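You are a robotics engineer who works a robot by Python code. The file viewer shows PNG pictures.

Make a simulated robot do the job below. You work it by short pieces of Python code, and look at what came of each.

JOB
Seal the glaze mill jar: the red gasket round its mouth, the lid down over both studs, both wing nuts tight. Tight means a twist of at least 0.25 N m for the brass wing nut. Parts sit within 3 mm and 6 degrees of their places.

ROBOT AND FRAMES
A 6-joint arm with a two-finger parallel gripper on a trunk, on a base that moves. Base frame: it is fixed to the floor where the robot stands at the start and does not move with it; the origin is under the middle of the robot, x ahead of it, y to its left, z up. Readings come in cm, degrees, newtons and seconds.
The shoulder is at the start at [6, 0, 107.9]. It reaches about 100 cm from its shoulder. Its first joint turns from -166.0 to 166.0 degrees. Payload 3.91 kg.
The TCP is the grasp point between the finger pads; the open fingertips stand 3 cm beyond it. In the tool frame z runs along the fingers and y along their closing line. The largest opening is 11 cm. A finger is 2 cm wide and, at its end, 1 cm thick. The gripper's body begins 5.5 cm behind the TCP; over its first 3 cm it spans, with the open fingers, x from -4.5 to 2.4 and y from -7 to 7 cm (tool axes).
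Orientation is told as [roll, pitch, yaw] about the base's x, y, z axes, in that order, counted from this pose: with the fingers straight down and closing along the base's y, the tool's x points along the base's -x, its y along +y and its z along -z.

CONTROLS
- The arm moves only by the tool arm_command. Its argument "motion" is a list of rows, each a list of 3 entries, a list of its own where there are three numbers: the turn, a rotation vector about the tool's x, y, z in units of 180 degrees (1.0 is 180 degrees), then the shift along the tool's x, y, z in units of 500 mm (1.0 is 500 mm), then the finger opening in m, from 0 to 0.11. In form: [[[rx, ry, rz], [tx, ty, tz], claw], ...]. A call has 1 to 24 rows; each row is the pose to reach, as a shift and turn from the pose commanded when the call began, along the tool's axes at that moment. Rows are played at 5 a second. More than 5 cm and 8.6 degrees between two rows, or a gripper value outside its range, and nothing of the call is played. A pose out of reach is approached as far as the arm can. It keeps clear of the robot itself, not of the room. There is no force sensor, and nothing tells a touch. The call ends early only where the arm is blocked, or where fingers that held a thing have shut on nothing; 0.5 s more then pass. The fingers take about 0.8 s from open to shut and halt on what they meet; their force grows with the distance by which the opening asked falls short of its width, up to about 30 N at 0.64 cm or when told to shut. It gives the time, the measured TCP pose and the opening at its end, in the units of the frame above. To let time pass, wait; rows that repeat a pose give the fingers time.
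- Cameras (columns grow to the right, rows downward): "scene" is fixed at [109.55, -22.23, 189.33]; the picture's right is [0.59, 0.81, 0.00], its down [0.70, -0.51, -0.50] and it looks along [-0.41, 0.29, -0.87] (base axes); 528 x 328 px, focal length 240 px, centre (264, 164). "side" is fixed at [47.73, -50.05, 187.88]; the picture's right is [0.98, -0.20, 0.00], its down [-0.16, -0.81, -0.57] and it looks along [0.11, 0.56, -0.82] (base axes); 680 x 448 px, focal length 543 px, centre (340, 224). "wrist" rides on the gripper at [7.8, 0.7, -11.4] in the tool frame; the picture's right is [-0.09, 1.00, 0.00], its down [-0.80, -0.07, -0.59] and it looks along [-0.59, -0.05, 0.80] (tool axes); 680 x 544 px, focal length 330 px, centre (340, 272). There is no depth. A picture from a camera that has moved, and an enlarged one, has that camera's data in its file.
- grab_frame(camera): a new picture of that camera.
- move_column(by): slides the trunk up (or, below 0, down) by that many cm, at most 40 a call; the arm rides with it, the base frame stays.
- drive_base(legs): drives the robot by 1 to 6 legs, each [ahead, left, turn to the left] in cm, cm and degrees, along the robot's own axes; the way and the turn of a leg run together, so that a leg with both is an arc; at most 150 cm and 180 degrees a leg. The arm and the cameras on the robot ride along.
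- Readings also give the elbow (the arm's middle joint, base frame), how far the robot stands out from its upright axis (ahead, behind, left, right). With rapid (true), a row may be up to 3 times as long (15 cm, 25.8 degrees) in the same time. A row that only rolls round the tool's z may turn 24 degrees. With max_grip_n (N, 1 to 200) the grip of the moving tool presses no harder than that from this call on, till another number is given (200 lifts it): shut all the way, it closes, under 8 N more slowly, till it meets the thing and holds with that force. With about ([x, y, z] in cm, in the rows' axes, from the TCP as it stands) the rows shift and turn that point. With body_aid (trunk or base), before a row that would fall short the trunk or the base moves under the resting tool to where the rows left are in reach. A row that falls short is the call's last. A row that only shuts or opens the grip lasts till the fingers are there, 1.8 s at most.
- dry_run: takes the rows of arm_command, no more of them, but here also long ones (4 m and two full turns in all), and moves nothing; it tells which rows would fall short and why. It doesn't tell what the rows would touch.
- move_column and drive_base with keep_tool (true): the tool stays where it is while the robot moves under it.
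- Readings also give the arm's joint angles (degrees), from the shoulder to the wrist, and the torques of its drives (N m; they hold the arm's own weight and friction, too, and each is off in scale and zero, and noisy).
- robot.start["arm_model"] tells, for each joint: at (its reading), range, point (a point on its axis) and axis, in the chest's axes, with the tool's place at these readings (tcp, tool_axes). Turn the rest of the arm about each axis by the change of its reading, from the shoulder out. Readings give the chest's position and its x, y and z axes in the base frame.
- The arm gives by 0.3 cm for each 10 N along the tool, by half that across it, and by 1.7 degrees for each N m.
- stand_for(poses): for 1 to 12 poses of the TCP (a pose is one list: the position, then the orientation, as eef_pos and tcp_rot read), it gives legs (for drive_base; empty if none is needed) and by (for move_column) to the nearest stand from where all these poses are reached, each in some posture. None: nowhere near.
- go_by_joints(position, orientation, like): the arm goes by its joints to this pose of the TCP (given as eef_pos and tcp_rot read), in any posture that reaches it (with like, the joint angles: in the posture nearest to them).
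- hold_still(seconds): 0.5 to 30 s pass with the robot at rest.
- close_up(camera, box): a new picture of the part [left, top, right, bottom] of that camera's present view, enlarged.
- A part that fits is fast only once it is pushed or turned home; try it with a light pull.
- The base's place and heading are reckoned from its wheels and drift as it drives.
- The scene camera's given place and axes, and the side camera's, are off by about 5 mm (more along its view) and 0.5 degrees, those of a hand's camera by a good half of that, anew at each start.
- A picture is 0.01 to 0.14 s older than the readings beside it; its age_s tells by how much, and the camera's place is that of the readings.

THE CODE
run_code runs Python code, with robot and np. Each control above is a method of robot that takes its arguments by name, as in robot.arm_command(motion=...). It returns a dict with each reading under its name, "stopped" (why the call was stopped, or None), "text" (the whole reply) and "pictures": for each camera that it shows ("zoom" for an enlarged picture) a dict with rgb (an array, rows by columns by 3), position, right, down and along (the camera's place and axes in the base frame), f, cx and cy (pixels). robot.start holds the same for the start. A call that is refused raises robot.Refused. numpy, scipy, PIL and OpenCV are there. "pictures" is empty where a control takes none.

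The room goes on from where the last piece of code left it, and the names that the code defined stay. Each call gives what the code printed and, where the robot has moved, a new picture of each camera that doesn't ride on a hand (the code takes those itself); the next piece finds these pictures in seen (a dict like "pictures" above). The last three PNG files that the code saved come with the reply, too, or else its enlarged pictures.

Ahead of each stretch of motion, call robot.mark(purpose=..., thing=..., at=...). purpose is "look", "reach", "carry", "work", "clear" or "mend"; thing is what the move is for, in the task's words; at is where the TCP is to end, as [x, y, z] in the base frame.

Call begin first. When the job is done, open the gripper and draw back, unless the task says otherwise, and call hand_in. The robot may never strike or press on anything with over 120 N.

Request:
begin()

```text
The code runs in /workdir/runs/start0.
t: 0.0
eef_pos: [12.29, 44.48, 117.85]
tcp_rot: [-0.1, 0.0, 0.1]
finger_gap: 11.02
joint angles: [-90.2, 19.8, 0.0, 80.9, 0.0, 79.3, 90.2]
joint torques: [-0.02, -17.24, 0.18, -11.65, -0.76, -0.07, -0.35]
elbow: [5.93, 10.05, 149.97]
trunk travel left (down, up): [-49.4, 4.6]
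robot x, y, heading: [0.1, 0.1, -0.1]
stands out: [28.0, 28.0, 51.5, 28.0]
chest position: [0.04, 0.11, 107.83]
chest axes: [[1.0, 0.0, 0.0004], [0.0, 1.0, -0.0013], [-0.0004, 0.0013, 1.0]]
at 0 s; pictures: scene, side
```

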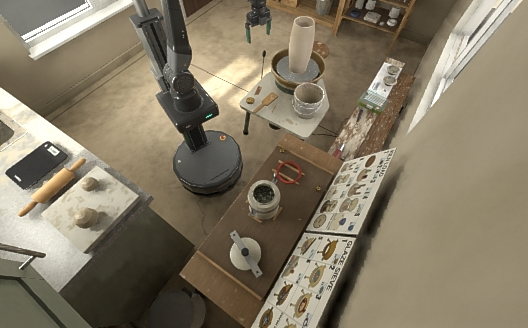

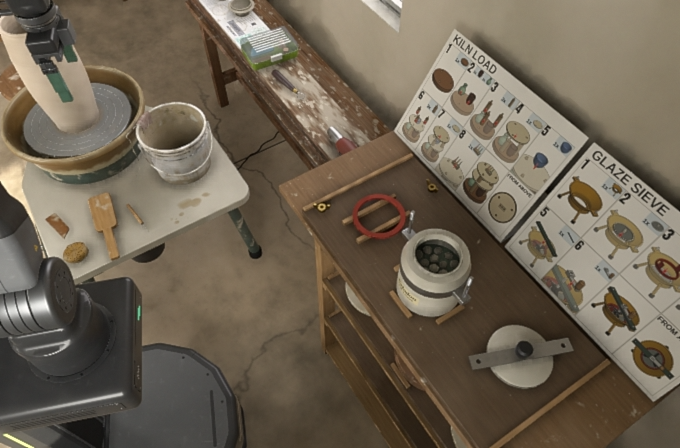

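```python
print(robot.start.keys())
print(robot.start['text'])
print(robot.start['arm_model'])
from PIL import Image
def save(p,name): Image.fromarray(p['rgb']).save(name)
r=robot.close_up(camera='side',box=[300,150,500,340]); print(r['text']); z1=r['pictures']['zoom']; save(z1,'a.png')
r=robot.close_up(camera='side',box=[450,300,600,410]); z2=r['pictures']['zoom']; save(z2,'b.png')
r=robot.close_up(camera='scene',box=[215,135,335,285]); z3=r['pictures']['zoom']; save(z3,'c.png')
for z in (z1,z2,z3): print({k:v for k,v in z.items() if k!='rgb'}, z['rgb'].shape)
```

```text
dict_keys(['stopped', 'text', 't', 'eef_pos', 'tcp_rot', 'finger_gap', 'joint angles', 'joint torques', 'elbow', 'trunk travel left (down, up)', 'robot x, y, heading', 'stands out', 'chest position', 'chest axes', 'pictures', 'arm_model'])
t: 0.0
eef_pos: [12.29, 44.48, 117.85]
tcp_rot: [-0.1, 0.0, 0.1]
finger_gap: 11.02
joint angles: [-90.2, 19.8, 0.0, 80.9, 0.0, 79.3, 90.2]
joint torques: [-0.02, -17.24, 0.18, -11.65, -0.76, -0.07, -0.35]
elbow: [5.93, 10.05, 149.97]
trunk travel left (down, up): [-49.4, 4.6]
robot x, y, heading: [0.1, 0.1, -0.1]
stands out: [28.0, 28.0, 51.5, 28.0]
chest position: [0.04, 0.11, 107.83]
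chest axes: [[1.0, 0.0, 0.0004], [0.0, 1.0, -0.0013], [-0.0004, 0.0013, 1.0]]
{'at': [-90.24, 19.76, 0.0, 80.95, 0.0, 79.27, 90.25], 'range': [[-164.0, 164.0], [-84.0, 118.0], [0.0, 0.0], [2.0, 152.0], [-164.0, 164.0], [-115.0, 115.0], [-172.0, 172.0]], 'point': [[6.04, -0.12, -17.99], [6.05, -0.14, 0.01], [6.03, 4.21, 12.15], [6.02, 9.64, 42.18], [5.97, 20.04, 35.14], [12.38, 44.13, 30.62], [12.38, 44.14, 23.62]], 'axis': [[-0.0004, 0.0013, -1.0], [-1.0, -0.0043, 0.0004], [0.0, 0.0, 0.0], [-1.0, -0.0043, 0.0004], [-0.0043, 0.9828, -0.1846], [-1.0, -0.0043, 0.0004], [-0.0004, 0.0016, -1.0]], 'slides': [False, False, False, False, False, False, False], 'tcp': [12.37, 44.16, 10.12], 'tool_axes': [[-1.0, 0.0, 0.0004], [0.0, 1.0, 0.0016], [-0.0004, 0.0016, -1.0]]}
2.36 times; it has an f, cx and cy of its own
{'position': array([ 47.73, -50.05, 187.88]), 'right': array([ 0.9803, -0.1977,  0.    ]), 'down': array([-0.1624, -0.8052, -0.5704]), 'along': array([ 0.1128,  0.5591, -0.8214]), 'f': 1280.7, 'cx': 198.5, 'cy': 174.5, 'age_s': 0.102} (448, 680, 3)
{'position': array([ 47.73, -50.05, 187.88]), 'right': array([ 0.9803, -0.1977,  0.    ]), 'down': array([-0.1624, -0.8052, -0.5704]), 'along': array([ 0.1128,  0.5591, -0.8214]), 'f': 2212.1, 'cx': -413.5, 'cy': -309.5, 'age_s': 0.102} (448, 680, 3)
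{'position': array([109.55, -22.23, 189.33]), 'right': array([0.5858, 0.8105, 0.    ]), 'down': array([ 0.702 , -0.5074, -0.4998]), 'along': array([-0.4051,  0.2928, -0.8661]), 'f': 523.6, 'cx': 239.9, 'cy': 63.4, 'age_s': 0.117} (328, 528, 3)
at 0 s; pictures: a.png, b.png, c.png
```

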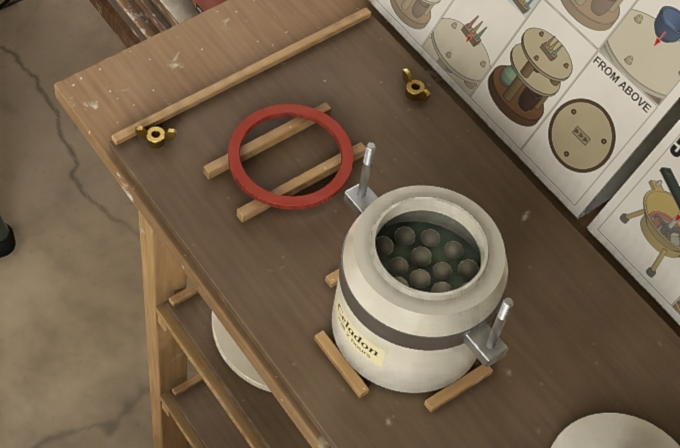

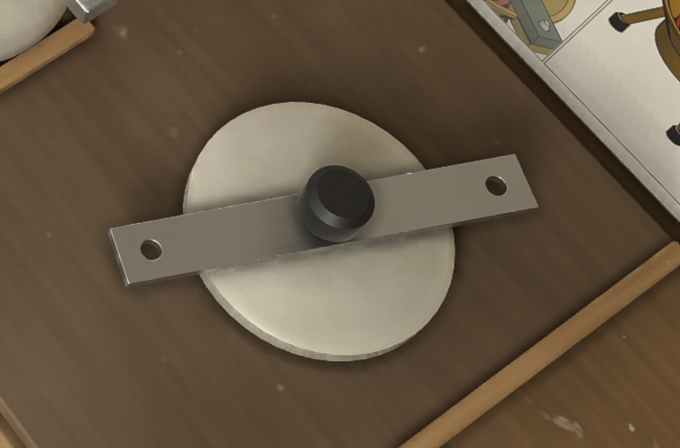

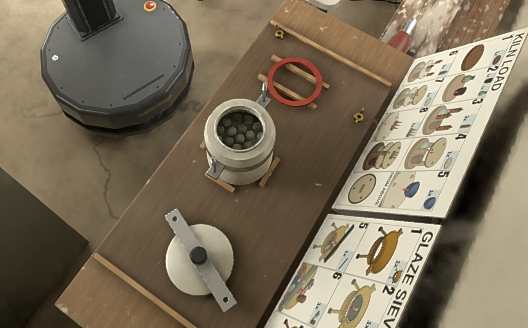

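```python
def cu(cam,box,name=None):
    z=robot.close_up(camera=cam,box=box)['pictures']['zoom']
    if name: save(z,name)
    return z
sj=cu('side',[385,205,495,325],'a.png')
sg=cu('side',[335,180,448,255],'b.png')
cj=cu('scene',[235,172,295,226],'c.png')
for z in (sj,sg,cj): print({k:v for k,v in z.items() if k in('f','cx','cy')}, z['rgb'].shape)
```

```text
{'f': 2027.7, 'cx': -33.3, 'cy': 70.9} (448, 680, 3)
{'f': 3244.4, 'cx': 32.4, 'cy': 262.8} (448, 680, 3)
{'f': 1454.5, 'cx': 257.9, 'cy': -48.6} (328, 528, 3)
at 0 s; pictures: a.png, b.png, c.png
```

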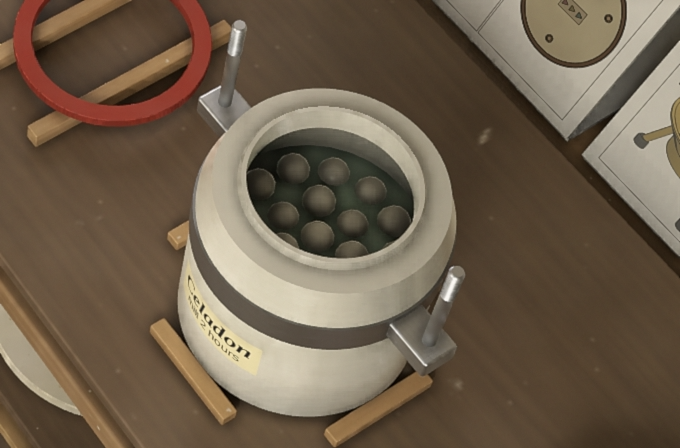

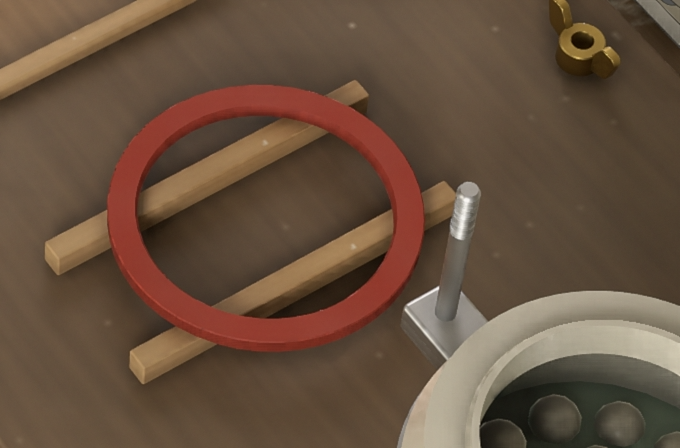

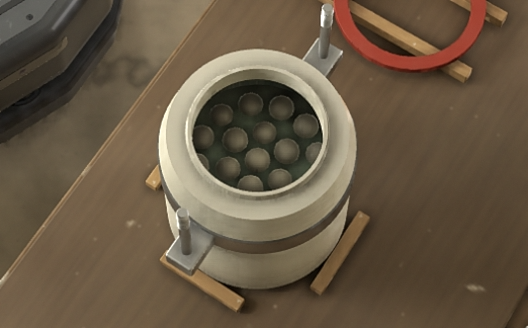

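```python
cg=cu('scene',[268,140,330,196],'a.png')
cl=cu('scene',[218,224,278,281],'b.png')
sn=cu('side',[295,180,375,240],'c.png')
sl=z2
for z in (cg,cl,sn): print({k:v for k,v in z.items() if k in('f','cx','cy')}, z['rgb'].shape)
```

```text
{'f': 1402.6, 'cx': 59.0, 'cy': 140.6} (328, 528, 3)
{'f': 1378.0, 'cx': 356.1, 'cy': -345.3} (328, 528, 3)
{'f': 4055.5, 'cx': 377.3, 'cy': 328.5} (448, 680, 3)
at 0 s; pictures: a.png, b.png, c.png
```

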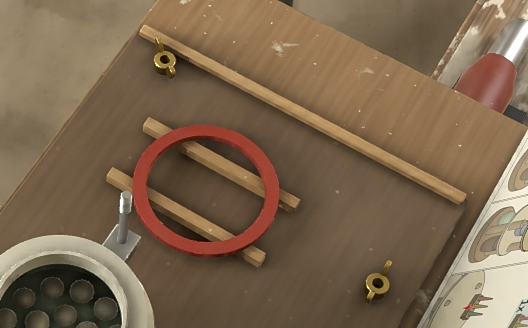

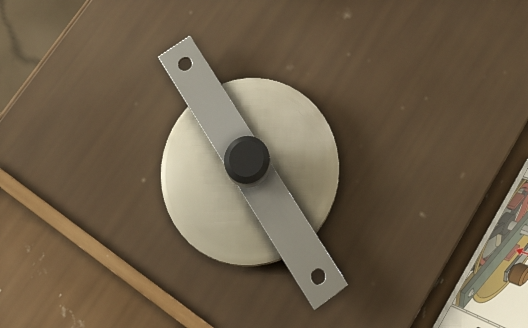

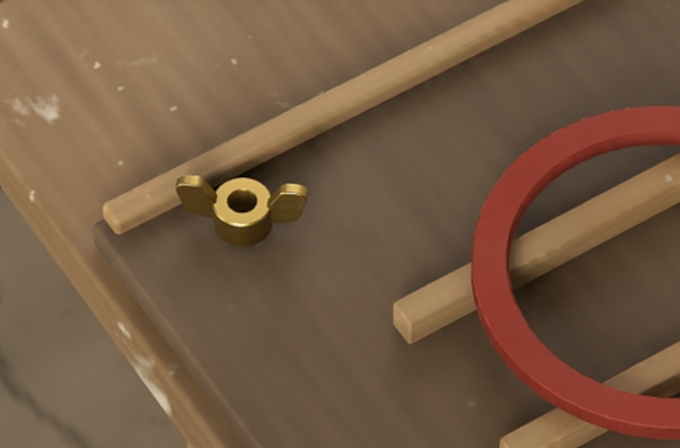

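```python
np.set_printoptions(precision=2,suppress=True,linewidth=150)
def ray(p,uv):
    d=np.array(p['along'])+np.array(p['right'])*(uv[0]-p['cx'])/p['f']+np.array(p['down'])*(uv[1]-p['cy'])/p['f']
    return np.array(p['position'],float),d/np.linalg.norm(d)
def tri(*obs):
    A=np.zeros((3,3));b=np.zeros(3);rs=[]
    for p,uv in obs:
        o,d=ray(p,uv);M=np.eye(3)-np.outer(d,d);A+=M;b+=M@o;rs.append((o,M))
    x=np.linalg.solve(A,b)
    return x,np.array([np.linalg.norm(M@(x-o)) for o,M in rs])
def onz(p,uv,z):
    o,d=ray(p,uv);return o+d*(z-o[2])/d[2]
def proj(p,X):
    X=np.asarray(X,float)-p['position'];w=X@p['along']
    return np.stack([p['cx']+p['f']*(X@p['right'])/w,p['cy']+p['f']*(X@p['down'])/w],-1)
print('studA top',tri((sj,(238.5,24)),(cj,(327,8))))
print('studA top',tri((sg,(469,189)),(cg,(125.5,195))))
print('studA base',tri((sj,(226,102)),(cj,(323,54))))
print('studB top',tri((sj,(457,272)),(cj,(182.5,213))))
print('studB base',tri((sj,(429,339)),(cj,(187,251))))
print('nut1',tri((sn,(242,201)),(cg,(164.5,60))))
print('nut2',tri((sg,(582,40)),(cg,(378.5,283))))
print('hole1',tri((sl,(151,249.5)),(cl,(184.5,63.5))))
print('hole2',tri((sl,(496.5,186)),(cl,(318,276))))
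print('knob top',tri((sl,(343,193)),(cl,(246,157))))
print('gasket',tri((sg,(266,213)),(cg,(207,188))))
print('mouth',tri((sj,(331,187)),(cj,(257,134))))
print('stick',tri((sg,(53,250)),(cg,(148,121))))
```

```text
studA top (array([ 74.48,   9.09, 100.86]), array([0.2, 0.2]))
studA top (array([ 74.5 ,   9.04, 100.9 ]), array([0.16, 0.16]))
studA base (array([74.52,  9.02, 93.63]), array([0.12, 0.12]))
studB top (array([ 80.86,  -7.36, 100.8 ]), array([0.1, 0.1]))
studB base (array([80.9 , -7.36, 93.56]), array([0.18, 0.18]))
nut1 (array([58.83, 26.25, 83.81]), array([0.22, 0.22]))
nut2 (array([86.38, 27.03, 83.77]), array([0.21, 0.21]))
hole1 (array([ 81.89, -17.86,  85.59]), array([0.15, 0.15]))
hole2 (array([ 99.52, -18.13,  85.53]), array([0.16, 0.16]))
knob top (array([ 90.67, -17.98,  88.67]), array([0.13, 0.13]))
gasket (array([71.46, 20.86, 84.27]), array([0.12, 0.12]))
mouth (array([77.72,  0.82, 96.48]), array([0.22, 0.22]))
stick (array([63.  , 21.14, 83.68]), array([0.16, 0.16]))
at 0 s; pictures: none, as the robot has not moved
```

```python
S=robot.start['pictures']['side'];C=robot.start['pictures']['scene']
print('corner far-left',tri((z1,(55,84)),(C,(283.5,134))))
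for uv in [(280,185),(400,132),(340,260),(400,345),(455,430)]: print(uv,onz(S,uv,82))
for uv in [(180,273),(283,134),(246,327)]: print(uv,onz(C,uv,82))
# poster
print('poster top L',tri((S,(456,29)),(C,(395,148))),'bot',tri((S,(395,133)),(C,(344,163))))
print('poster top R',tri((S,(589,136)),(C,(361,233))),'bot',tri((S,(502,243)),(C,(306,229))))
import cv2
def redmask(p):
    a=p['rgb'].astype(int)
    return ((a[...,0]>1.8*a[...,1])&(a[...,0]>60)).astype(np.uint8)
for p in (sg,cg):
    m=redmask(p)
    cs,h=cv2.findContours(m,cv2.RETR_CCOMP,cv2.CHAIN_APPROX_NONE)
    for c in cs:
        if len(c)>200:
            P=np.array([onz(p,uv+0.5,84.1) for uv in c[:,0]])[:,:2]
            print(len(c),cv2.fitEllipse(P.astype(np.float32)))
w0=robot.grab_frame(camera='wrist')['pictures']['wrist'];save(w0,'a.png')
print({k:v for k,v in w0.items() if k!='rgb'})
a=cu('side',[405,222,470,285],'b.png')
b=cu('scene',[248,178,280,210],'c.png')
```

```text
corner far-left (array([49.99, 34.59, 82.97]), array([0.89, 0.89]))
(280, 185) [49.92 36.61 82.  ]
(400, 132) [84.05 48.36 82.  ]
(340, 260) [60.3  12.27 82.  ]
(400, 345) [ 68.37 -10.1   82.  ]
(455, 430) [ 74.13 -28.44  82.  ]
(180, 273) [ 80.98 -44.06  82.  ]
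(283, 134) [49.9  33.96 82.  ]
(246, 327) [112.1  -32.32  82.  ]
poster top L (array([ 96.62,  52.95, 108.6 ]), array([0.41, 0.41])) bot (array([82.9 , 48.71, 81.28]), array([0.18, 0.18]))
poster top R (array([112.39,  15.94, 107.78]), array([0.16, 0.16])) bot (array([97.71,  9.27, 82.52]), array([0.2, 0.2]))
836 ((71.4317398071289, 21.04885482788086), (12.50436019897461, 12.901476860046387), 160.94761657714844)
654 ((71.4159164428711, 21.03786849975586), (9.805421829223633, 10.062347412109375), 69.83143615722656)
401 ((71.5011978149414, 20.630033493041992), (12.451640129089355, 12.656804084777832), 34.67798614501953)
319 ((71.51219177246094, 20.623628616333008), (9.832372665405273, 10.07801342010498), 110.04337310791016)
{'position': array([  4.55,  45.13, 129.17]), 'right': array([ 0.09,  1.  , -0.  ]), 'down': array([ 0.8 , -0.07,  0.6 ]), 'along': array([ 0.59, -0.05, -0.8 ]), 'f': 329.5, 'cx': 340.0, 'cy': 272.0, 'age_s': 0.036}
at 0 s; pictures: a.png, b.png, c.png
```

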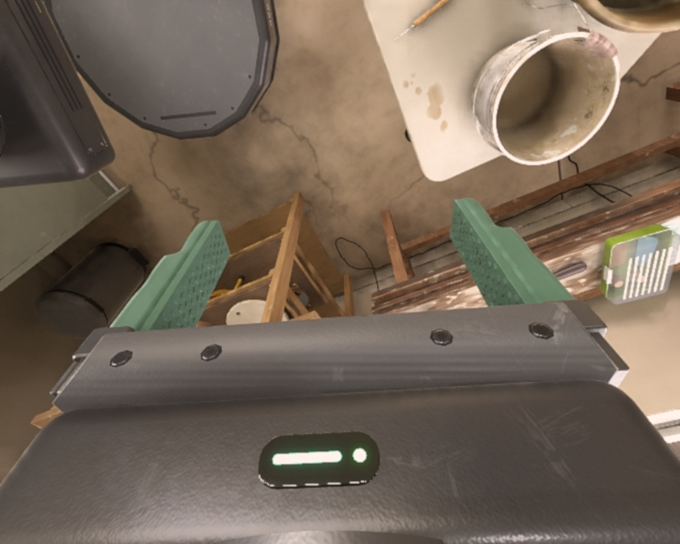

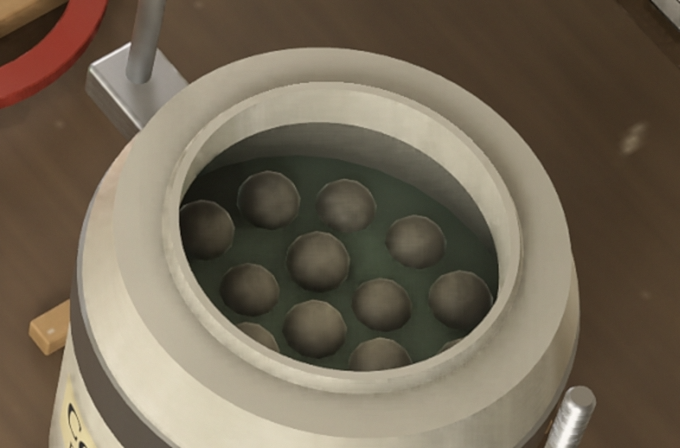

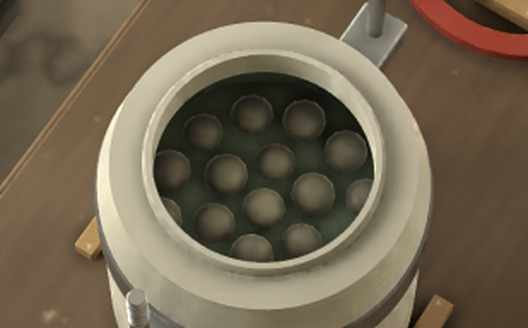

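```python
poses=[[71.5,15.2,87,0,0,0],[77.7,-4.8,100,0,0,-20],[90.7,-18,89.5,0,0,89],[90.7,-18,108,0,0,89],[77.7,.85,110,0,0,21],[58.8,26.2,85.7,0,0,158],[86.4,27,85.7,0,0,115],[86.4,27,108,0,0,115],[80.9,-7.4,103,0,0,-160]]
r=robot.stand_for(poses=poses);print(r['text'])
print('wheel table corner',tri((S,(248,192)),(w0,(428,181))))
print(onz(S,(75,284),55),onz(S,(248,192),55))
print('nut1 wings',onz(sn,(182,180),84.7),onz(sn,(303,190),84.7))
print('nut2 wings',onz(cg,(389,263),84.7),onz(cg,(369,299),84.7))
```

```text
legs: [[30.0, 0.0, 0.0]]
by: 0.0
wheel table corner (array([39.45, 65.84, 44.67]), array([0.5, 0.5]))
[-9.88 35.08 55.  ] [40.36 57.91 55.  ]
nut1 wings [56.95 27.04 84.7 ] [60.65 25.89 84.7 ]
nut2 wings [85.86 28.29 84.7 ] [87.28 24.8  84.7 ]
at 0 s; pictures: scene, side
```

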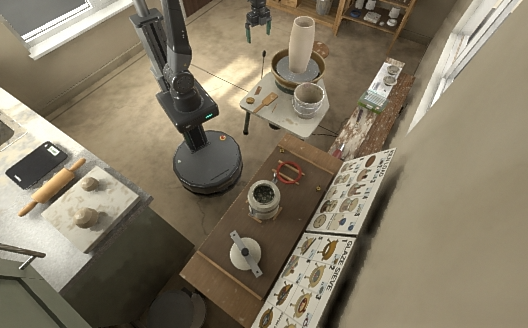

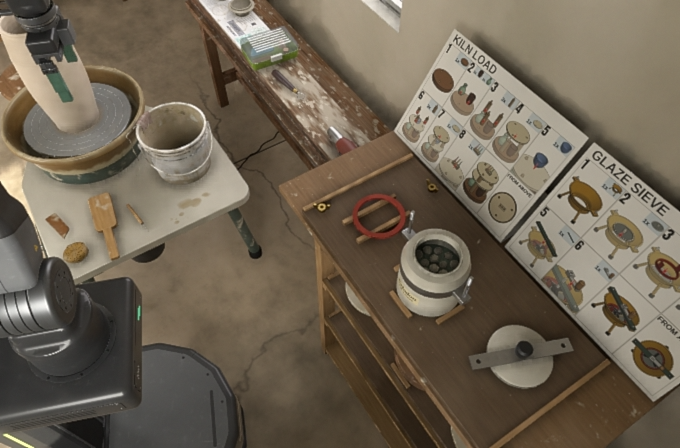

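```python
from scipy.spatial.transform import Rotation as Rot
from scipy.optimize import least_squares
R0=np.diag([-1.,1,-1])
def RR(rpy): return Rot.from_euler('xyz',rpy,degrees=True).as_matrix()@R0
AM=robot.start['arm_model']
def fk(q):
    p=np.array(AM['tcp'],float);R=np.array(AM['tool_axes'],float).T
    for i in range(6,-1,-1):
        ax=np.array(AM['axis'][i],float)
        if np.linalg.norm(ax)<.5: continue
        Q=Rot.from_rotvec(ax/np.linalg.norm(ax)*np.radians(q[i]-AM['at'][i])).as_matrix();c=np.array(AM['point'][i])
        p=c+Q@(p-c);R=Q@R
    return p,R
def ik(p,rpy,chest):
    Rt=RR(rpy)
    def f(x):
        P,R=fk(np.insert(x,2,0));return np.r_[P+chest-p,30*Rot.from_matrix(R@Rt.T).as_rotvec()]
    s=least_squares(f,[0,40,60,0,80,-rpy[2]]);return s.x,np.linalg.norm(s.fun)
for bx in (20,24):
    print(bx)
    for P in poses: print(P,*ik(np.array(P[:3]),P[3:],np.array([bx,0,107.8])))
```

```text
20
[71.5, 15.2, 87, 0, 0, 0] [-26.45  50.11  92.79  -0.13  37.11  26.56] 3.721902505614367e-09
[77.7, -4.8, 100, 0, 0, -20] [-2.08 39.85 82.54 -0.09 57.59 22.13] 1.80018872415611e-10
[90.7, -18, 89.5, 0, 0, 89] [  9.87  64.82  51.77  -0.08  63.37 -98.82] 3.90154857372787e-14
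[90.7, -18, 108, 0, 0, 89] [  9.85  53.33  43.03  -0.07  83.6  -98.83] 3.0755168834915493e-10
[77.7, 0.85, 110, 0, 0, 21] [ -8.38  32.31  76.46  -0.08  71.22 -12.59] 4.37470826554384e-12
[58.8, 26.2, 85.7, 0, 0, 158] [ -47.72   48.19  103.31   -0.14   28.53 -110.15] 2.1441734257613448e-14
[86.4, 27, 85.7, 0, 0, 115] [-29.86  67.1   54.17  -0.09  58.74 -85.08] 1.5309575152938427e-10
[86.4, 27, 108, 0, 0, 115] [-29.89  52.04  45.57  -0.08  82.41 -85.09] 4.1447595508858886e-12
[80.9, -7.4, 103, 0, 0, -160] [  0.76  41.16  74.22  -0.08  64.59 159.28] 5.249427388781669e-13
24
[71.5, 15.2, 87, 0, 0, 0] [-28.78  47.66  99.56  -0.14  32.79  28.91] 1.5487444955226595e-14
[77.7, -4.8, 100, 0, 0, -20] [-2.25 35.83 89.91 -0.09 54.25 22.32] 2.1160296785745436e-09
[90.7, -18, 89.5, 0, 0, 89] [ 10.49  60.51  61.43  -0.08  58.02 -99.44] 1.9877946825375983e-14
[90.7, -18, 108, 0, 0, 89] [ 10.47  47.81  53.31  -0.07  78.84 -99.45] 2.6226279084248064e-12
[77.7, 0.85, 110, 0, 0, 21] [ -9.08  27.57  83.72  -0.08  68.7  -11.88] 1.0163299957748524e-10
[58.8, 26.2, 85.7, 0, 0, 158] [ -52.11   46.68  108.51   -0.15   24.85 -105.74] 6.598100168202654e-11
[86.4, 27, 85.7, 0, 0, 115] [-31.69  63.34  63.06  -0.09  53.61 -83.24] 7.420125861232836e-11
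[86.4, 27, 108, 0, 0, 115] [-31.72  46.96  54.97  -0.08  78.09 -83.25] 2.7251507828565284e-13
[80.9, -7.4, 103, 0, 0, -160] [  0.82  36.83  81.93  -0.08  61.22 159.23] 1.063328158901151e-11
at 0 s; pictures: none, as the robot has not moved
```

```python
from scipy.spatial.transform import Slerp
from scipy.interpolate import CubicSpline, PchipInterpolator
class St: pass
st=St();W=[];LOG=[]
def show(r):
    LOG.append(r)
    print('t',r['t'],'pos',r['eef_pos'],'rot',r['tcp_rot'],'gap',r['finger_gap'],'stopped',r['stopped']);print('  q',r['joint angles'],'tau',r['joint torques'],'chest',r['chest position'])
def sync(r):
    st.p=np.array(r['eef_pos'],float);st.rpy=np.array(r['tcp_rot'],float)
def send(path,**kw):
    # path rows: x,y,z,roll,pitch,yaw,gap(cm), absolute
    R=RR(st.rpy);rows=[];prev=np.zeros(3)
    for P in path:
        rv=Rot.from_matrix(R.T@RR(P[3:6])).as_rotvec();n=np.linalg.norm(rv)
        if n>1e-6:
            rv=min([rv+2*np.pi*k*rv/n for k in(-1,0,1)],key=lambda v:np.linalg.norm(v-prev))
        prev=rv
        rows.append([(rv/np.pi).tolist(),(R.T@(np.array(P[:3])-st.p)/50).tolist(),float(np.clip(P[6]/100,0,.11))])
    r=robot.arm_command(motion=rows,**kw)
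    st.p=np.array(path[-1][:3],float);st.rpy=np.array(path[-1][3:6],float);st.g=path[-1][6]
    if r['stopped']: print(r['text']);sync(r)
    show(r);return r
def plan(wps,v=4.0,w=7.5,nmin=2):
    K=np.array([np.r_[st.p,st.rpy,st.g]]+[np.array(x,float) for x in wps])
    cost=lambda D:np.maximum(np.linalg.norm(D[:,:3],axis=1)/v,np.linalg.norm(D[:,3:6],axis=1)/w)+1e-6
    s=np.r_[0,np.cumsum(np.sqrt(cost(np.diff(K,axis=0))))]
    D=PchipInterpolator(s,K)(np.linspace(0,s[-1],600));c=np.r_[0,np.cumsum(cost(np.diff(D,axis=0)))]
    for n in range(nmin,200):
        wt=np.ones(n)
        if n>2: wt[0]=.55;wt[-1]=.4
        if n>4: wt[-2]=.8
        if c[-1]/wt.sum()<=1: break
    u=np.cumsum(wt)/wt.sum()*c[-1]
    return np.array([np.interp(u,c,D[:,k]) for k in range(7)]).T
def go(*wps,v=4.0,w=7.5,nmin=2,**kw):
    P=plan(wps,v,w,nmin)
    for i in range(0,len(P),24):
        r=send(P[i:i+24],**kw)
        if r['stopped']: break
    return r
def grip(g,**kw): return send([np.r_[st.p,st.rpy,g]],**kw)
def wpic(name='a.png'):
    r=robot.grab_frame(camera='wrist');p=r['pictures']['wrist'];p['tcp']=np.array(LOG[-1]['eef_pos']);p['rot']=np.array(LOG[-1]['tcp_rot']);p['gap']=LOG[-1]['finger_gap'];W.append(p)
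    if name: save(p,name)
    print('W',len(W)-1);return p
robot.mark(purpose='reach',thing='red gasket',at=[71.5,26.5,86.8])
r=robot.drive_base(legs=[[21,0,0]]);show(r);print(r['robot x, y, heading']);sync(r);st.g=11
if not r['stopped']:
    r=go([60,31,114,0,0,0,6],[71.5,26.5,103,0,0,0,4.5])
    print(r['pictures'].keys())
    wpic()
```

```text
t 1.8 pos [33.68, 44.37, 117.82] rot [-0.1, -0.1, 0.0] gap 11.02 stopped None
  q [-90.3, 19.8, 0.0, 80.8, 0.0, 79.4, 90.3] tau [0.79, -17.01, 0.24, -11.7, -0.83, -0.16, -0.31] chest [21.29, -0.06, 107.94]
[21.16, 0.03, -0.1]
t 5.6 pos [71.54, 26.32, 103.13] rot [-0.2, 0.1, 0.2] gap 4.41 stopped None
  q [-38.3, 36.7, 0.0, 81.9, -0.1, 61.4, 38.1] tau [-0.43, -23.65, 0.23, -9.88, -0.68, -0.07, -0.32] chest [21.5, -0.06, 107.87]
dict_keys([])
W 0
at 6 s; pictures: scene, side, a.png
```

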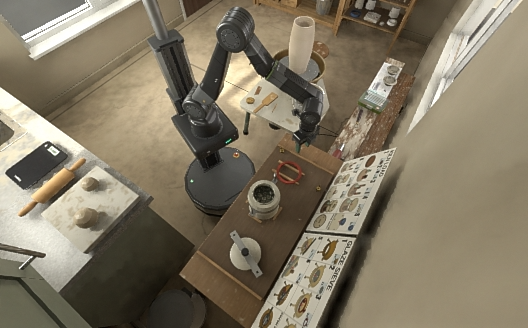

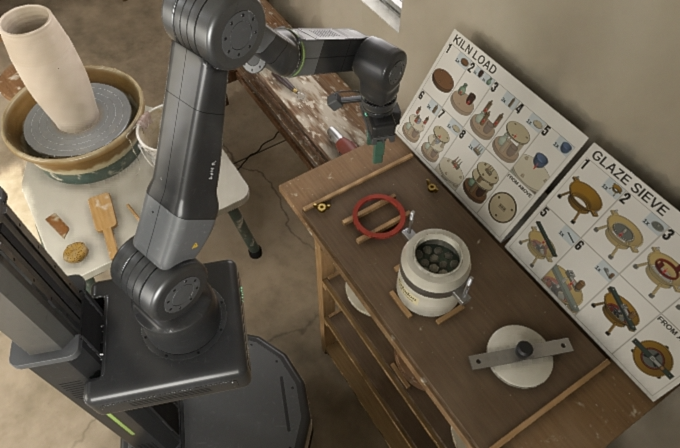

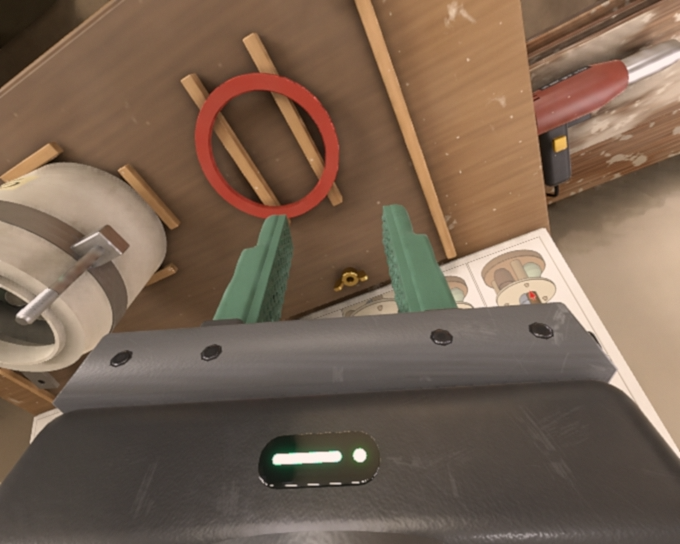

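```python
def wcu(box,name=None):
    p=cu('wrist',box,name);p['tcp']=np.array(LOG[-1]['eef_pos']);p['rot']=np.array(LOG[-1]['tcp_rot']);p['gap']=LOG[-1]['finger_gap'];return p
w0g=wcu([160,25,410,225],'a.png');w0j=wcu([0,215,200,375],'b.png');w0f=wcu([255,180,425,316],'c.png')
print({k:v for k,v in w0g.items() if k!='rgb'})
print(proj(W[0],[[74.5,9.05,100.87],[71.46,20.86,84.27],[86.38,27.03,83.77],[63,21.14,83.68]]))
```

```text
{'position': array([ 63.81,  26.78, 114.41]), 'right': array([ 0.09,  1.  , -0.  ]), 'down': array([ 0.8 , -0.07,  0.59]), 'along': array([ 0.59, -0.06, -0.8 ]), 'f': 896.2, 'cx': 489.6, 'cy': 671.8, 'age_s': 0.023, 'tcp': array([ 71.54,  26.32, 103.13]), 'rot': array([-0.2,  0.1,  0.2]), 'gap': 4.41}
[[ 38.57 303.5 ]
 [282.42 143.35]
 [360.65 270.94]
 [265.52  23.6 ]]
at 6 s; pictures: a.png, b.png, c.png
```

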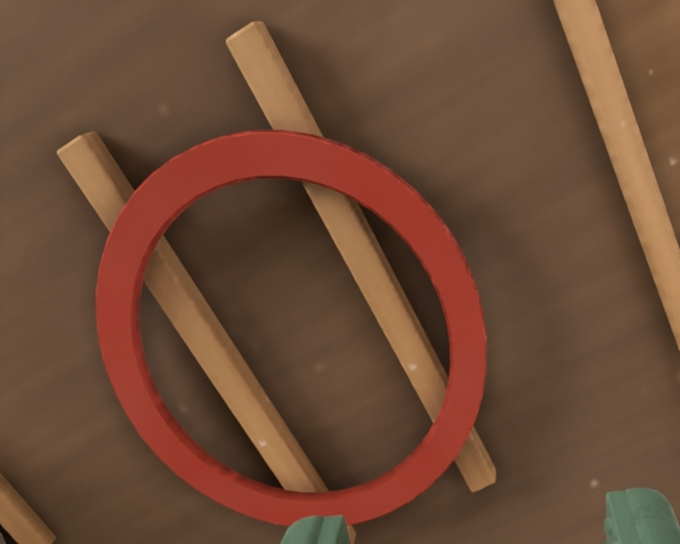

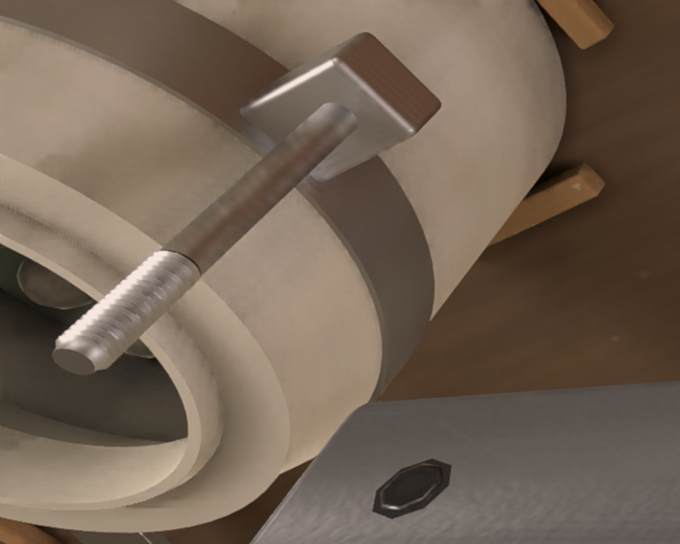

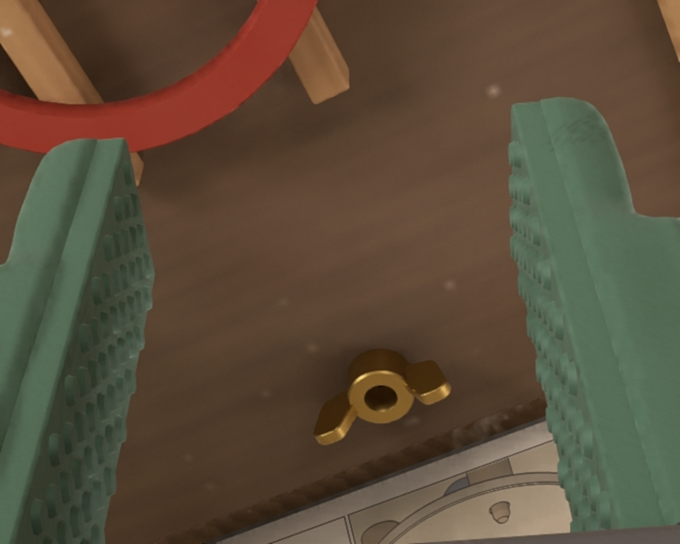

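```python
np.set_printoptions(precision=3,suppress=True,linewidth=150)
def totool(p):
    R=RR(p['rot']);q=dict(p)
    q['position']=R.T@(p['position']-p['tcp'])
    for k in('right','down','along'): q[k]=R.T@p[k]
    return q
T=totool(w0f);print([T[k] for k in('position','right','down','along')])
print(proj(T,[[1,2.2,3],[1,-2.2,3],[-1,2.2,3],[-1,-2.2,3]]))
for uv in[(512,105),(125,139),(512,250),(154,275)]: print(onz(T,uv,3))
def adj(p,e):
    # e: shift (cm) and turn (deg) in the camera's own axes
    q=dict(p);A=np.array([p['right'],p['down'],p['along']]).T
    q['position']=p['position']+A@e[:3];B=A@Rot.from_rotvec(np.radians(e[3:6])).as_matrix()
    q['right'],q['down'],q['along']=B.T;return q
OBS=[]
def ob(name,cam,p,uv,s=None):
    OBS.append((name,cam,p,np.array(uv,float),s or max(1.0,p['f']/1200)))
for n,a in dict(A=[(sj,(238.5,24)),(cj,(327,8))],Ab=[(sj,(226,102)),(cj,(323,54))],B=[(sj,(457,272)),(cj,(182.5,213))],Bb=[(sj,(429,339)),(cj,(187,251))],n1=[(sn,(242,201)),(cg,(164.5,60))],n2=[(sg,(582,40)),(cg,(378.5,283))],h1=[(sl,(151,249.5)),(cl,(184.5,63.5))],h2=[(sl,(496.5,186)),(cl,(318,276))],knob=[(sl,(343,193)),(cl,(246,157))]).items():
    ob(n,'side',*a[0]);ob(n,'scene',*a[1])
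ob('A','side',sg,(469,189));ob('A','scene',cg,(125.5,195));ob('A','w0',w0j,(74.5,362))
ob('n2','w0',w0f,(381,397.5))
ob('d1','side',sg,(264.5,143));ob('d1','w0',w0g,(412.5,366.5))
ob('d2','side',sg,(353,246));ob('d2','w0',w0g,(262.5,443))
ob('d3','side',sg,(352,25.5));ob('d3','w0',w0f,(493,90.5))
ob('Ab','w0',w0j,(335,119),3)
FING=[(w0f,(512,105),(125,139),(512,250),(154,275))]
def ba(verbose=True):
    global E,PT
    names=sorted({o[0] for o in OBS});cams=['side','scene','wrist']+sorted({o[1] for o in OBS if o[1][0]=='w'})
    x0=np.r_[np.zeros(6*len(cams)),np.concatenate([tri(*[(o[2],o[3]) for o in OBS if o[0]==n])[0] for n in names])]
    sig={'side':[.5,.5,1,.5,.5,.5],'scene':[.5,.5,1,.5,.5,.5],'wrist':[.3,.3,.4,.3,.3,.3]}
    def un(x): return {c:x[6*i:6*i+6] for i,c in enumerate(cams)},{n:x[6*len(cams)+3*i:][:3] for i,n in enumerate(names)}
    def f(x):
        e,P=un(x);r=[]
        for n,c,p,uv,s in OBS:
            q=adj(p,e[c]+(e['wrist'] if c[0]=='w' else 0));r+=list((proj(q,P[n])-uv)/s)
        for c in cams: r+=list(e[c]/sig.get(c,[.04,.04,.04,.08,.08,.08]))
        for p,*uvs in FING:
            T=totool(adj(p,e['wrist']));a,b,c,d=[onz(T,uv,3) for uv in uvs]
            r+=[(a[1]+b[1])/2/.03,(a[0]-b[0])/.04,(a[0]+b[0]+c[0]+d[0])/4/.1,(a[1]-b[1]-p['gap']-.05)/.12]
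        return np.array(r)
    s=least_squares(f,x0,loss='soft_l1',f_scale=2);E,PT=un(s.x)
    if verbose:
        for c in cams: print(c,E[c])
        for n in names: print(n,PT[n])
        print('big res',[(o[0],o[1],s.fun[2*i:2*i+2].round(1)) for i,o in enumerate(OBS) if np.abs(s.fun[2*i:2*i+2]).max()>2],'fing',s.fun[-4*len(FING):])
ba()
def cw(p,c=None): return adj(p,E['wrist']+(E[c] if c else 0))
def cs(p): return adj(p,E['side'])
def cc(p): return adj(p,E['scene'])
print('gasket',tri((cs(sg),(266,213)),(cc(cg),(207,188))))
print('mouth',tri((cs(sj),(331,187)),(cc(cj),(257,134))))
```

```text
[array([  7.748,   0.448, -11.268]), array([-0.092,  0.996,  0.001]), array([-0.8  , -0.073, -0.595]), array([-0.593, -0.055,  0.804])]
[[543.827  92.018]
 [170.741 123.536]
 [543.851 239.221]
 [197.087 266.384]]
[0.869 1.829 3.   ]
[ 0.85  -2.777  3.   ]
[-1.122  1.8    3.   ]
[-1.079 -2.769  3.   ]
side [ 0.27  -0.113  0.219 -0.187  0.324 -0.027]
scene [ 0.065  0.178 -0.233 -0.111 -0.014  0.056]
wrist [ 0.402 -0.191  0.079 -0.106  0.149  0.211]
w0 [-0.    -0.002 -0.002 -0.008  0.003  0.011]
A [ 75.117   8.55  101.258]
Ab [75.124  8.502 94.001]
B [ 81.407  -7.775 101.173]
Bb [81.462 -7.806 93.987]
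d1 [73.05  23.776 84.273]
d2 [75.192 18.194 84.34 ]
d3 [78.327 29.781 83.087]
h1 [ 82.453 -18.276  86.092]
h2 [100.004 -18.56   86.035]
knob [ 91.187 -18.387  89.148]
n1 [59.628 25.548 84.291]
n2 [86.995 26.276 84.297]
big res [] fing [-0.117  0.088  0.087  0.761]
gasket (array([72.161, 20.202, 84.761]), array([0.083, 0.083]))
mouth (array([78.304,  0.346, 96.882]), array([0.059, 0.059]))
at 6 s; pictures: none, as the robot has not moved
```

```python
r=robot.grab_frame(camera='wrist');print(r['text']);print(r.keys())
p=r['pictures']['wrist'];print({k:v for k,v in p.items() if k!='rgb'})
w0['tcp']=np.array(robot.start['eef_pos']);w0['rot']=np.array(robot.start['tcp_rot']);T=totool(w0);print([T[k] for k in('position','right','down','along')])
r=robot.dry_run(motion=[[[0,0,0],[0,0,0],.045]]);print(r['text'],r.keys())
```

```text
taken
dict_keys(['stopped', 'text', 'taken', 'pictures'])
{'position': array([ 63.81,  26.78, 114.41]), 'right': array([ 0.088,  0.996, -0.004]), 'down': array([ 0.802, -0.068,  0.594]), 'along': array([ 0.591, -0.056, -0.804]), 'f': 329.5, 'cx': 340.0, 'cy': 272.0, 'age_s': 0.023}
[array([  7.739,   0.644, -11.321]), array([-0.088,  0.996, -0.001]), array([-0.801, -0.072, -0.595]), array([-0.593, -0.051,  0.804])]
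every row is in reach dict_keys(['stopped', 'text', 'every row is in reach', 'pictures'])
at 6 s; pictures: scene, side
```

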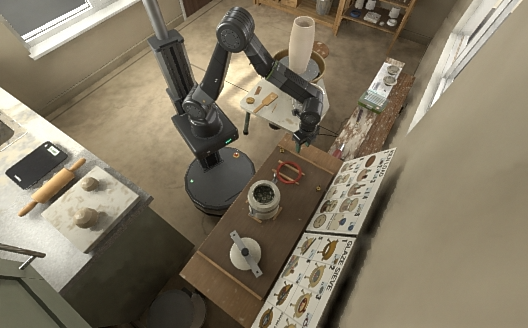

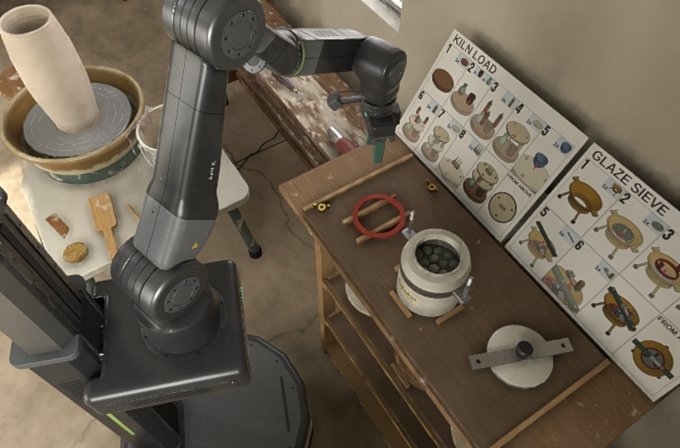

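```python
MP=np.array([7.78,.67,-11.37]);MR=Rot.from_matrix(np.array([[-.089,.996,0],[-.801,-.072,-.595],[-.593,-.053,.804]]).T).as_matrix()
def totool(p):
    q=dict(p);q['position']=MP.copy();q['right'],q['down'],q['along']=MR.T;return q
def camtcp(p):
    R=np.array([p['right'],p['down'],p['along']]).T@MR.T
    return p['position']-R@MP,Rot.from_matrix(R@R0).as_euler('xyz',degrees=True)
def tag(p):
    p['tcp']=np.array(LOG[-1]['eef_pos']);p['rot']=np.array(LOG[-1]['tcp_rot']);p['gap']=LOG[-1]['finger_gap'];p['cmd']=np.r_[st.p,st.rpy];return p
for p in (W[0],w0g,w0j,w0f): tag(p)
def wpic(name='a.png'):
    p=tag(robot.grab_frame(camera='wrist')['pictures']['wrist']);W.append(p)
    if name: save(p,name)
    print('W',len(W)-1,'cmd',p['cmd'],'camtcp',*camtcp(p));return p
def wcu(box,name=None): return tag(cu('wrist',box,name))
print(camtcp(W[0]))
robot.mark(purpose='reach',thing='red gasket',at=[72.0,25.9,87.2])
go([72.0,26.05,91.5,0,0,0,3.6])
wpic();w1g=wcu([60,100,410,380],'b.png');w1f=wcu([255,180,425,316],'c.png')
```

```text
(array([ 71.572,  26.066, 103.03 ]), array([-0.256,  0.095,  0.05 ]))
t 6.7 pos [71.92, 25.8, 91.67] rot [-0.2, 0.3, 0.1] gap 3.73 stopped None
  q [-37.5, 47.5, 0.0, 85.7, 0.1, 46.9, 37.2] tau [-0.8, -26.17, 0.21, -7.52, -0.59, -0.09, -0.31] chest [21.54, -0.04, 107.87]
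W 1 cmd [72.   26.05 91.5   0.    0.    0.  ] camtcp [71.941 25.815 91.613] [-0.056  0.205  0.119]
at 7 s; pictures: scene, side, a.png, b.png, c.png
```

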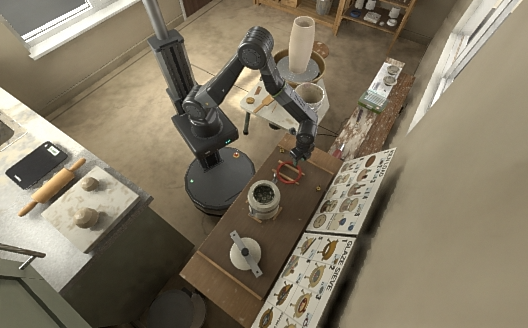

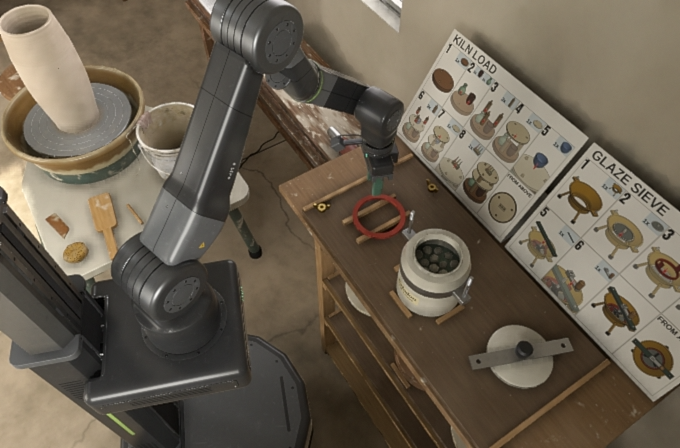

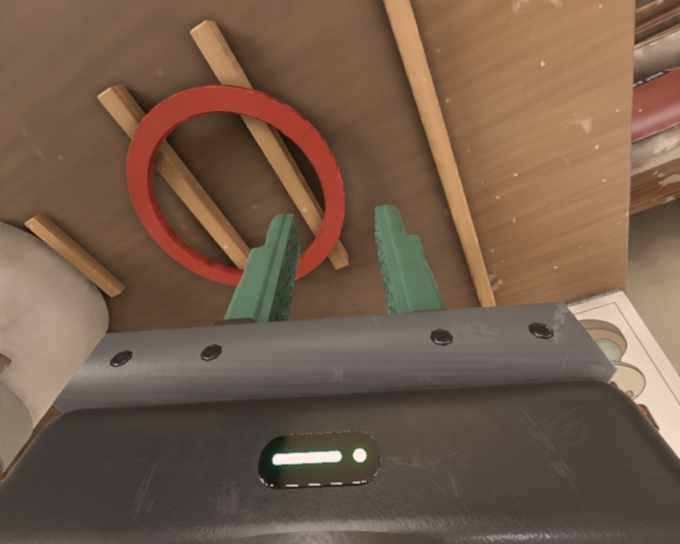

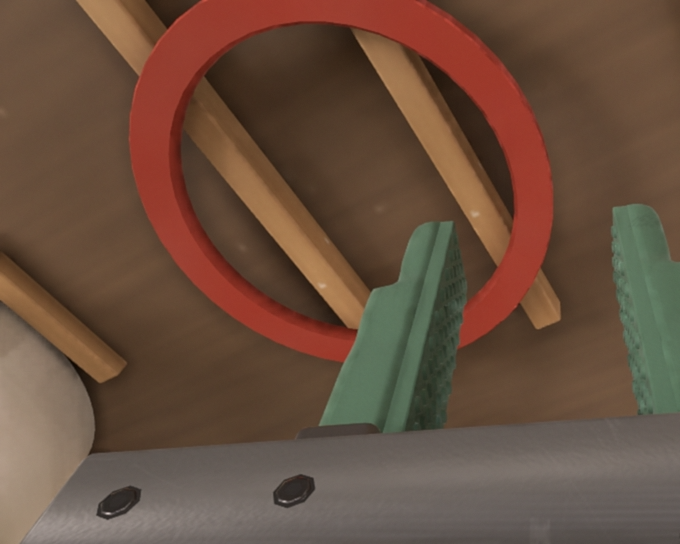

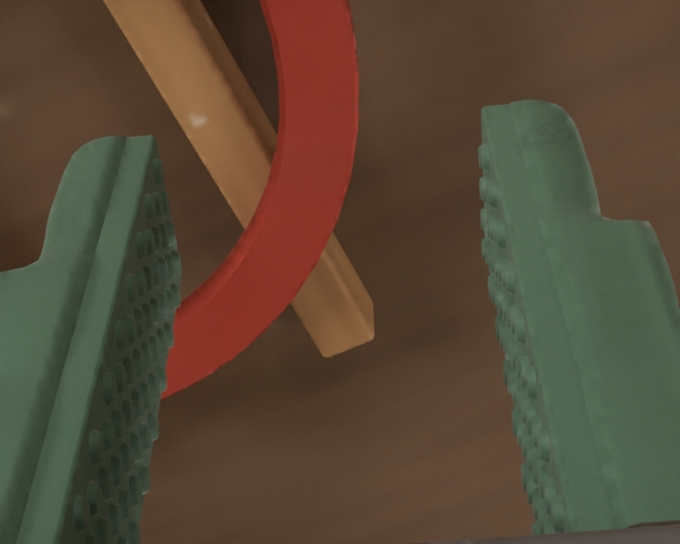

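```python
ob('d1','w1',w1f,(198,121.5),1.5);ob('d2','w1',w1g,(323.5,286.5))
ob('d4','w1',w1g,(380,209));ob('d4','w0',w0g,(319.5,367))
ob('e1','w1',w1f,(326,359),2);ob('e1','w0',w0f,(314,104),2)
FING.append((w1f,(481,108),(155,136),(483,253),(182,273)))
ba()
def ringpts(p,minlen=150):
    cs_,h=cv2.findContours(redmask(p),cv2.RETR_CCOMP,cv2.CHAIN_APPROX_NONE)
    a=p['rgb'].astype(int);green=cv2.dilate((a[...,1]>a[...,0]).astype(np.uint8),np.ones((9,9)))
    P=np.concatenate([c[:,0] for c in cs_ if len(c)>minlen]);H,Wd=green.shape
    P=P[(green[P[:,1],P[:,0]]==0)&(P.min(1)>1)&(P[:,0]<Wd-2)&(P[:,1]<H-2)]
    return P[::3]+.5
def onzs(p,U,z):
    d=p['along']+np.outer((U[:,0]-p['cx'])/p['f'],p['right'])+np.outer((U[:,1]-p['cy'])/p['f'],p['down'])
    return p['position']+d*((z-p['position'][2])/d[:,2])[:,None]
def ringres(x,p,U):
    c=x[:2];r1=np.linalg.norm(onzs(p,U,x[2])[:,:2]-c,axis=1);r2=np.linalg.norm(onzs(p,U,x[2]-x[3])[:,:2]-c,axis=1)
    a=np.minimum(r1,r2)-x[4];b=np.maximum(r1,r2)-x[5];return np.where(abs(a)<abs(b),a,b)
def redmask(p):
    a=p['rgb'].astype(int)
    return ((a[...,0]>2.05*a[...,1])&(a[...,0]>50)).astype(np.uint8)
V=[cw(w0g,'w0'),cw(W[1],'w1'),cw(w1g,'w1'),cs(sg),cc(cg)];x0=np.array([72.1,20,84.7,.6,6.3,5.1])
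Us=[ringpts(p) for p in V];Us=[U[abs(ringres(x0,p,U))<.7] for p,U in zip(V,Us)]
s=least_squares(lambda x:np.concatenate([ringres(x,p,U) for p,U in zip(V,Us)]),x0,loss='soft_l1',f_scale=.03);print(s.x,np.median(abs(s.fun)));RG=s.x
def circ(c,r,z,n=90):
    t=np.linspace(0,2*np.pi,n);return np.c_[c[0]+r*np.cos(t),c[1]+r*np.sin(t),np.full(n,z)]
def overlay(p,curves,name):
    im=p['rgb'].copy();cols=[(0,255,0),(0,160,255),(255,0,255),(255,255,0),(0,255,255),(255,128,0)]
    for i,cv in enumerate(curves):
        for u in proj(p,cv): cv2.circle(im,tuple(int(round((k-.5)*16)) for k in np.clip(u,-2000,2000)),12,cols[i%6],-1,cv2.LINE_AA,4)
    Image.fromarray(im).save(name)
J=(PT['A']+PT['B'])/2;print(J)
sm=cu('side',[405,222,470,285]);cm=cu('scene',[248,178,280,210])
cur=[circ(J,4.4,96.85),circ(J,4.65,96.85),circ(J,4.85,96.25),circ(J,6.1,96.25)]
overlay(cs(sm),cur,'a.png');overlay(cc(cm),cur,'b.png');overlay(cw(w0j,'w0'),cur,'c.png')
```

```text
side [ 0.227 -0.056 -0.133 -0.257  0.284 -0.066]
scene [-0.082  0.134 -0.47  -0.132 -0.071  0.02 ]
wrist [ 0.057 -0.116 -0.092  0.14   0.362  0.336]
w0 [ 0.031 -0.021 -0.001  0.039  0.074  0.025]
w1 [-0.03   0.019 -0.    -0.029 -0.047 -0.004]
A [ 74.983   8.348 101.281]
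Ab [74.985  8.303 93.987]
B [ 81.305  -7.996 101.193]
Bb [81.359 -8.031 93.986]
d1 [72.903 23.632 84.129]
d2 [75.055 18.034 84.219]
d3 [78.222 29.694 82.936]
d4 [73.048 20.224 82.75 ]
e1 [77.606 25.181 84.173]
h1 [ 82.362 -18.528  86.077]
h2 [ 99.953 -18.794  86.008]
knob [ 91.115 -18.629  89.138]
n1 [59.441 25.366 84.243]
n2 [86.879 26.16  84.218]
big res [] fing [-7.537  0.731 -1.45   1.483 -7.536  0.408 -1.482  1.051]
[71.962 19.942 84.827  0.446  6.214  5.07 ] 0.03005636971395287
[ 78.144   0.176 101.237]
at 7 s; pictures: a.png, b.png, c.png
```

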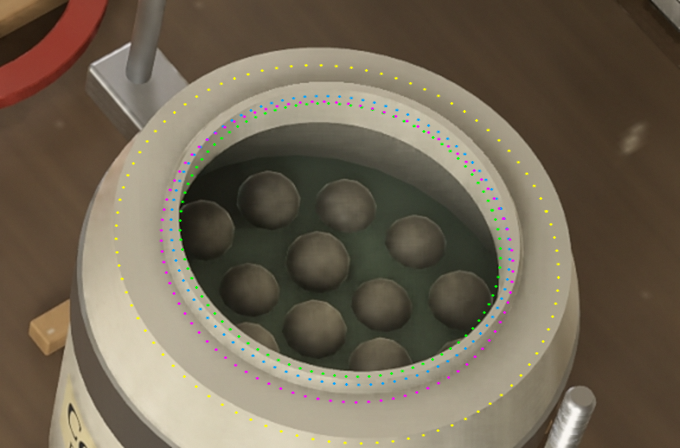

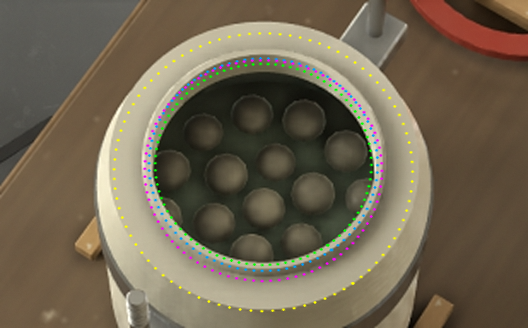

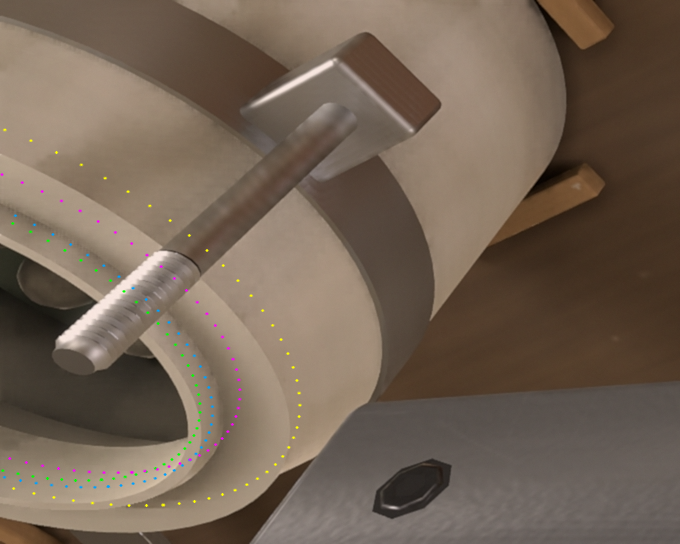

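```python
def reposed(p):
    # pose of a wrist picture from the mean of reading, picture data and command
    if 'raw' not in p: p['raw']=np.r_[camtcp(p)]
    def d(a,b): x=a-b;x[3:]=(x[3:]+180)%360-180;return x
    m=(d(p['raw'],p['cmd'])+d(np.r_[p['tcp'],p['rot']],p['cmd']))/2
    P=p['cmd']+.45*m+.55*OFF;R=RR(P[3:]);p['position']=P[:3]+R@MP;p['right'],p['down'],p['along']=(R@MR).T;p['pose']=P;return p
OFF=np.array([0,-.27,.11,-.18,.17,.12])
for p in (W[0],W[1],w0g,w0j,w0f,w1g,w1f): reposed(p)
ba()
V=[cw(w0g,'w0'),cw(W[1],'w1'),cw(w1g,'w1'),cs(sg),cc(cg)]
s=least_squares(lambda x:np.concatenate([ringres(x,p,U) for p,U in zip(V,Us)]),x0,loss='soft_l1',f_scale=.03);print(s.x,np.median(abs(s.fun)));RG=s.x
J=(PT['A']+PT['B'])/2;print(J)
cur=[circ(J,4.45,J[2]-4.0),circ(J,4.7,J[2]-4.0),circ(J,4.9,J[2]-4.45),circ(J,6.25,J[2]-4.45)]
overlay(cs(sm),cur,'a.png');overlay(cw(w0j,'w0'),cur,'c.png')
overlay(cw(w1g,'w1'),[circ(RG,RG[4],RG[2]),circ(RG,RG[5],RG[2]),circ(RG,RG[5],RG[2]-RG[3])],'b.png')
```

```text
side [ 0.304 -0.114 -0.085 -0.266  0.243 -0.07 ]
scene [-0.059  0.128 -0.393 -0.097 -0.115  0.026]
wrist [ 0.031 -0.143 -0.103  0.012  0.077  0.218]
w0 [ 0.002 -0.015 -0.001  0.02   0.012  0.013]
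w1 [-0.002  0.013 -0.    -0.019 -0.006  0.002]
A [ 74.95    8.298 101.435]
Ab [74.941  8.248 94.16 ]
B [ 81.259  -8.011 101.342]
Bb [81.307 -8.048 94.154]
d1 [72.838 23.538 84.346]
d2 [74.999 17.957 84.413]
d3 [78.136 29.578 83.141]
d4 [72.969 20.156 83.03 ]
e1 [77.562 25.064 84.299]
h1 [ 82.305 -18.525  86.269]
h2 [ 99.858 -18.785  86.193]
knob [ 91.043 -18.622  89.317]
n1 [59.415 25.271 84.437]
n2 [86.791 26.061 84.398]
big res [] fing [-7.537  0.731 -1.45   1.483 -7.536  0.408 -1.482  1.051]
[71.915 19.857 85.013  0.442  6.195  5.054] 0.023353114104941675
[ 78.104   0.143 101.388]
at 7 s; pictures: a.png, c.png, b.png
```

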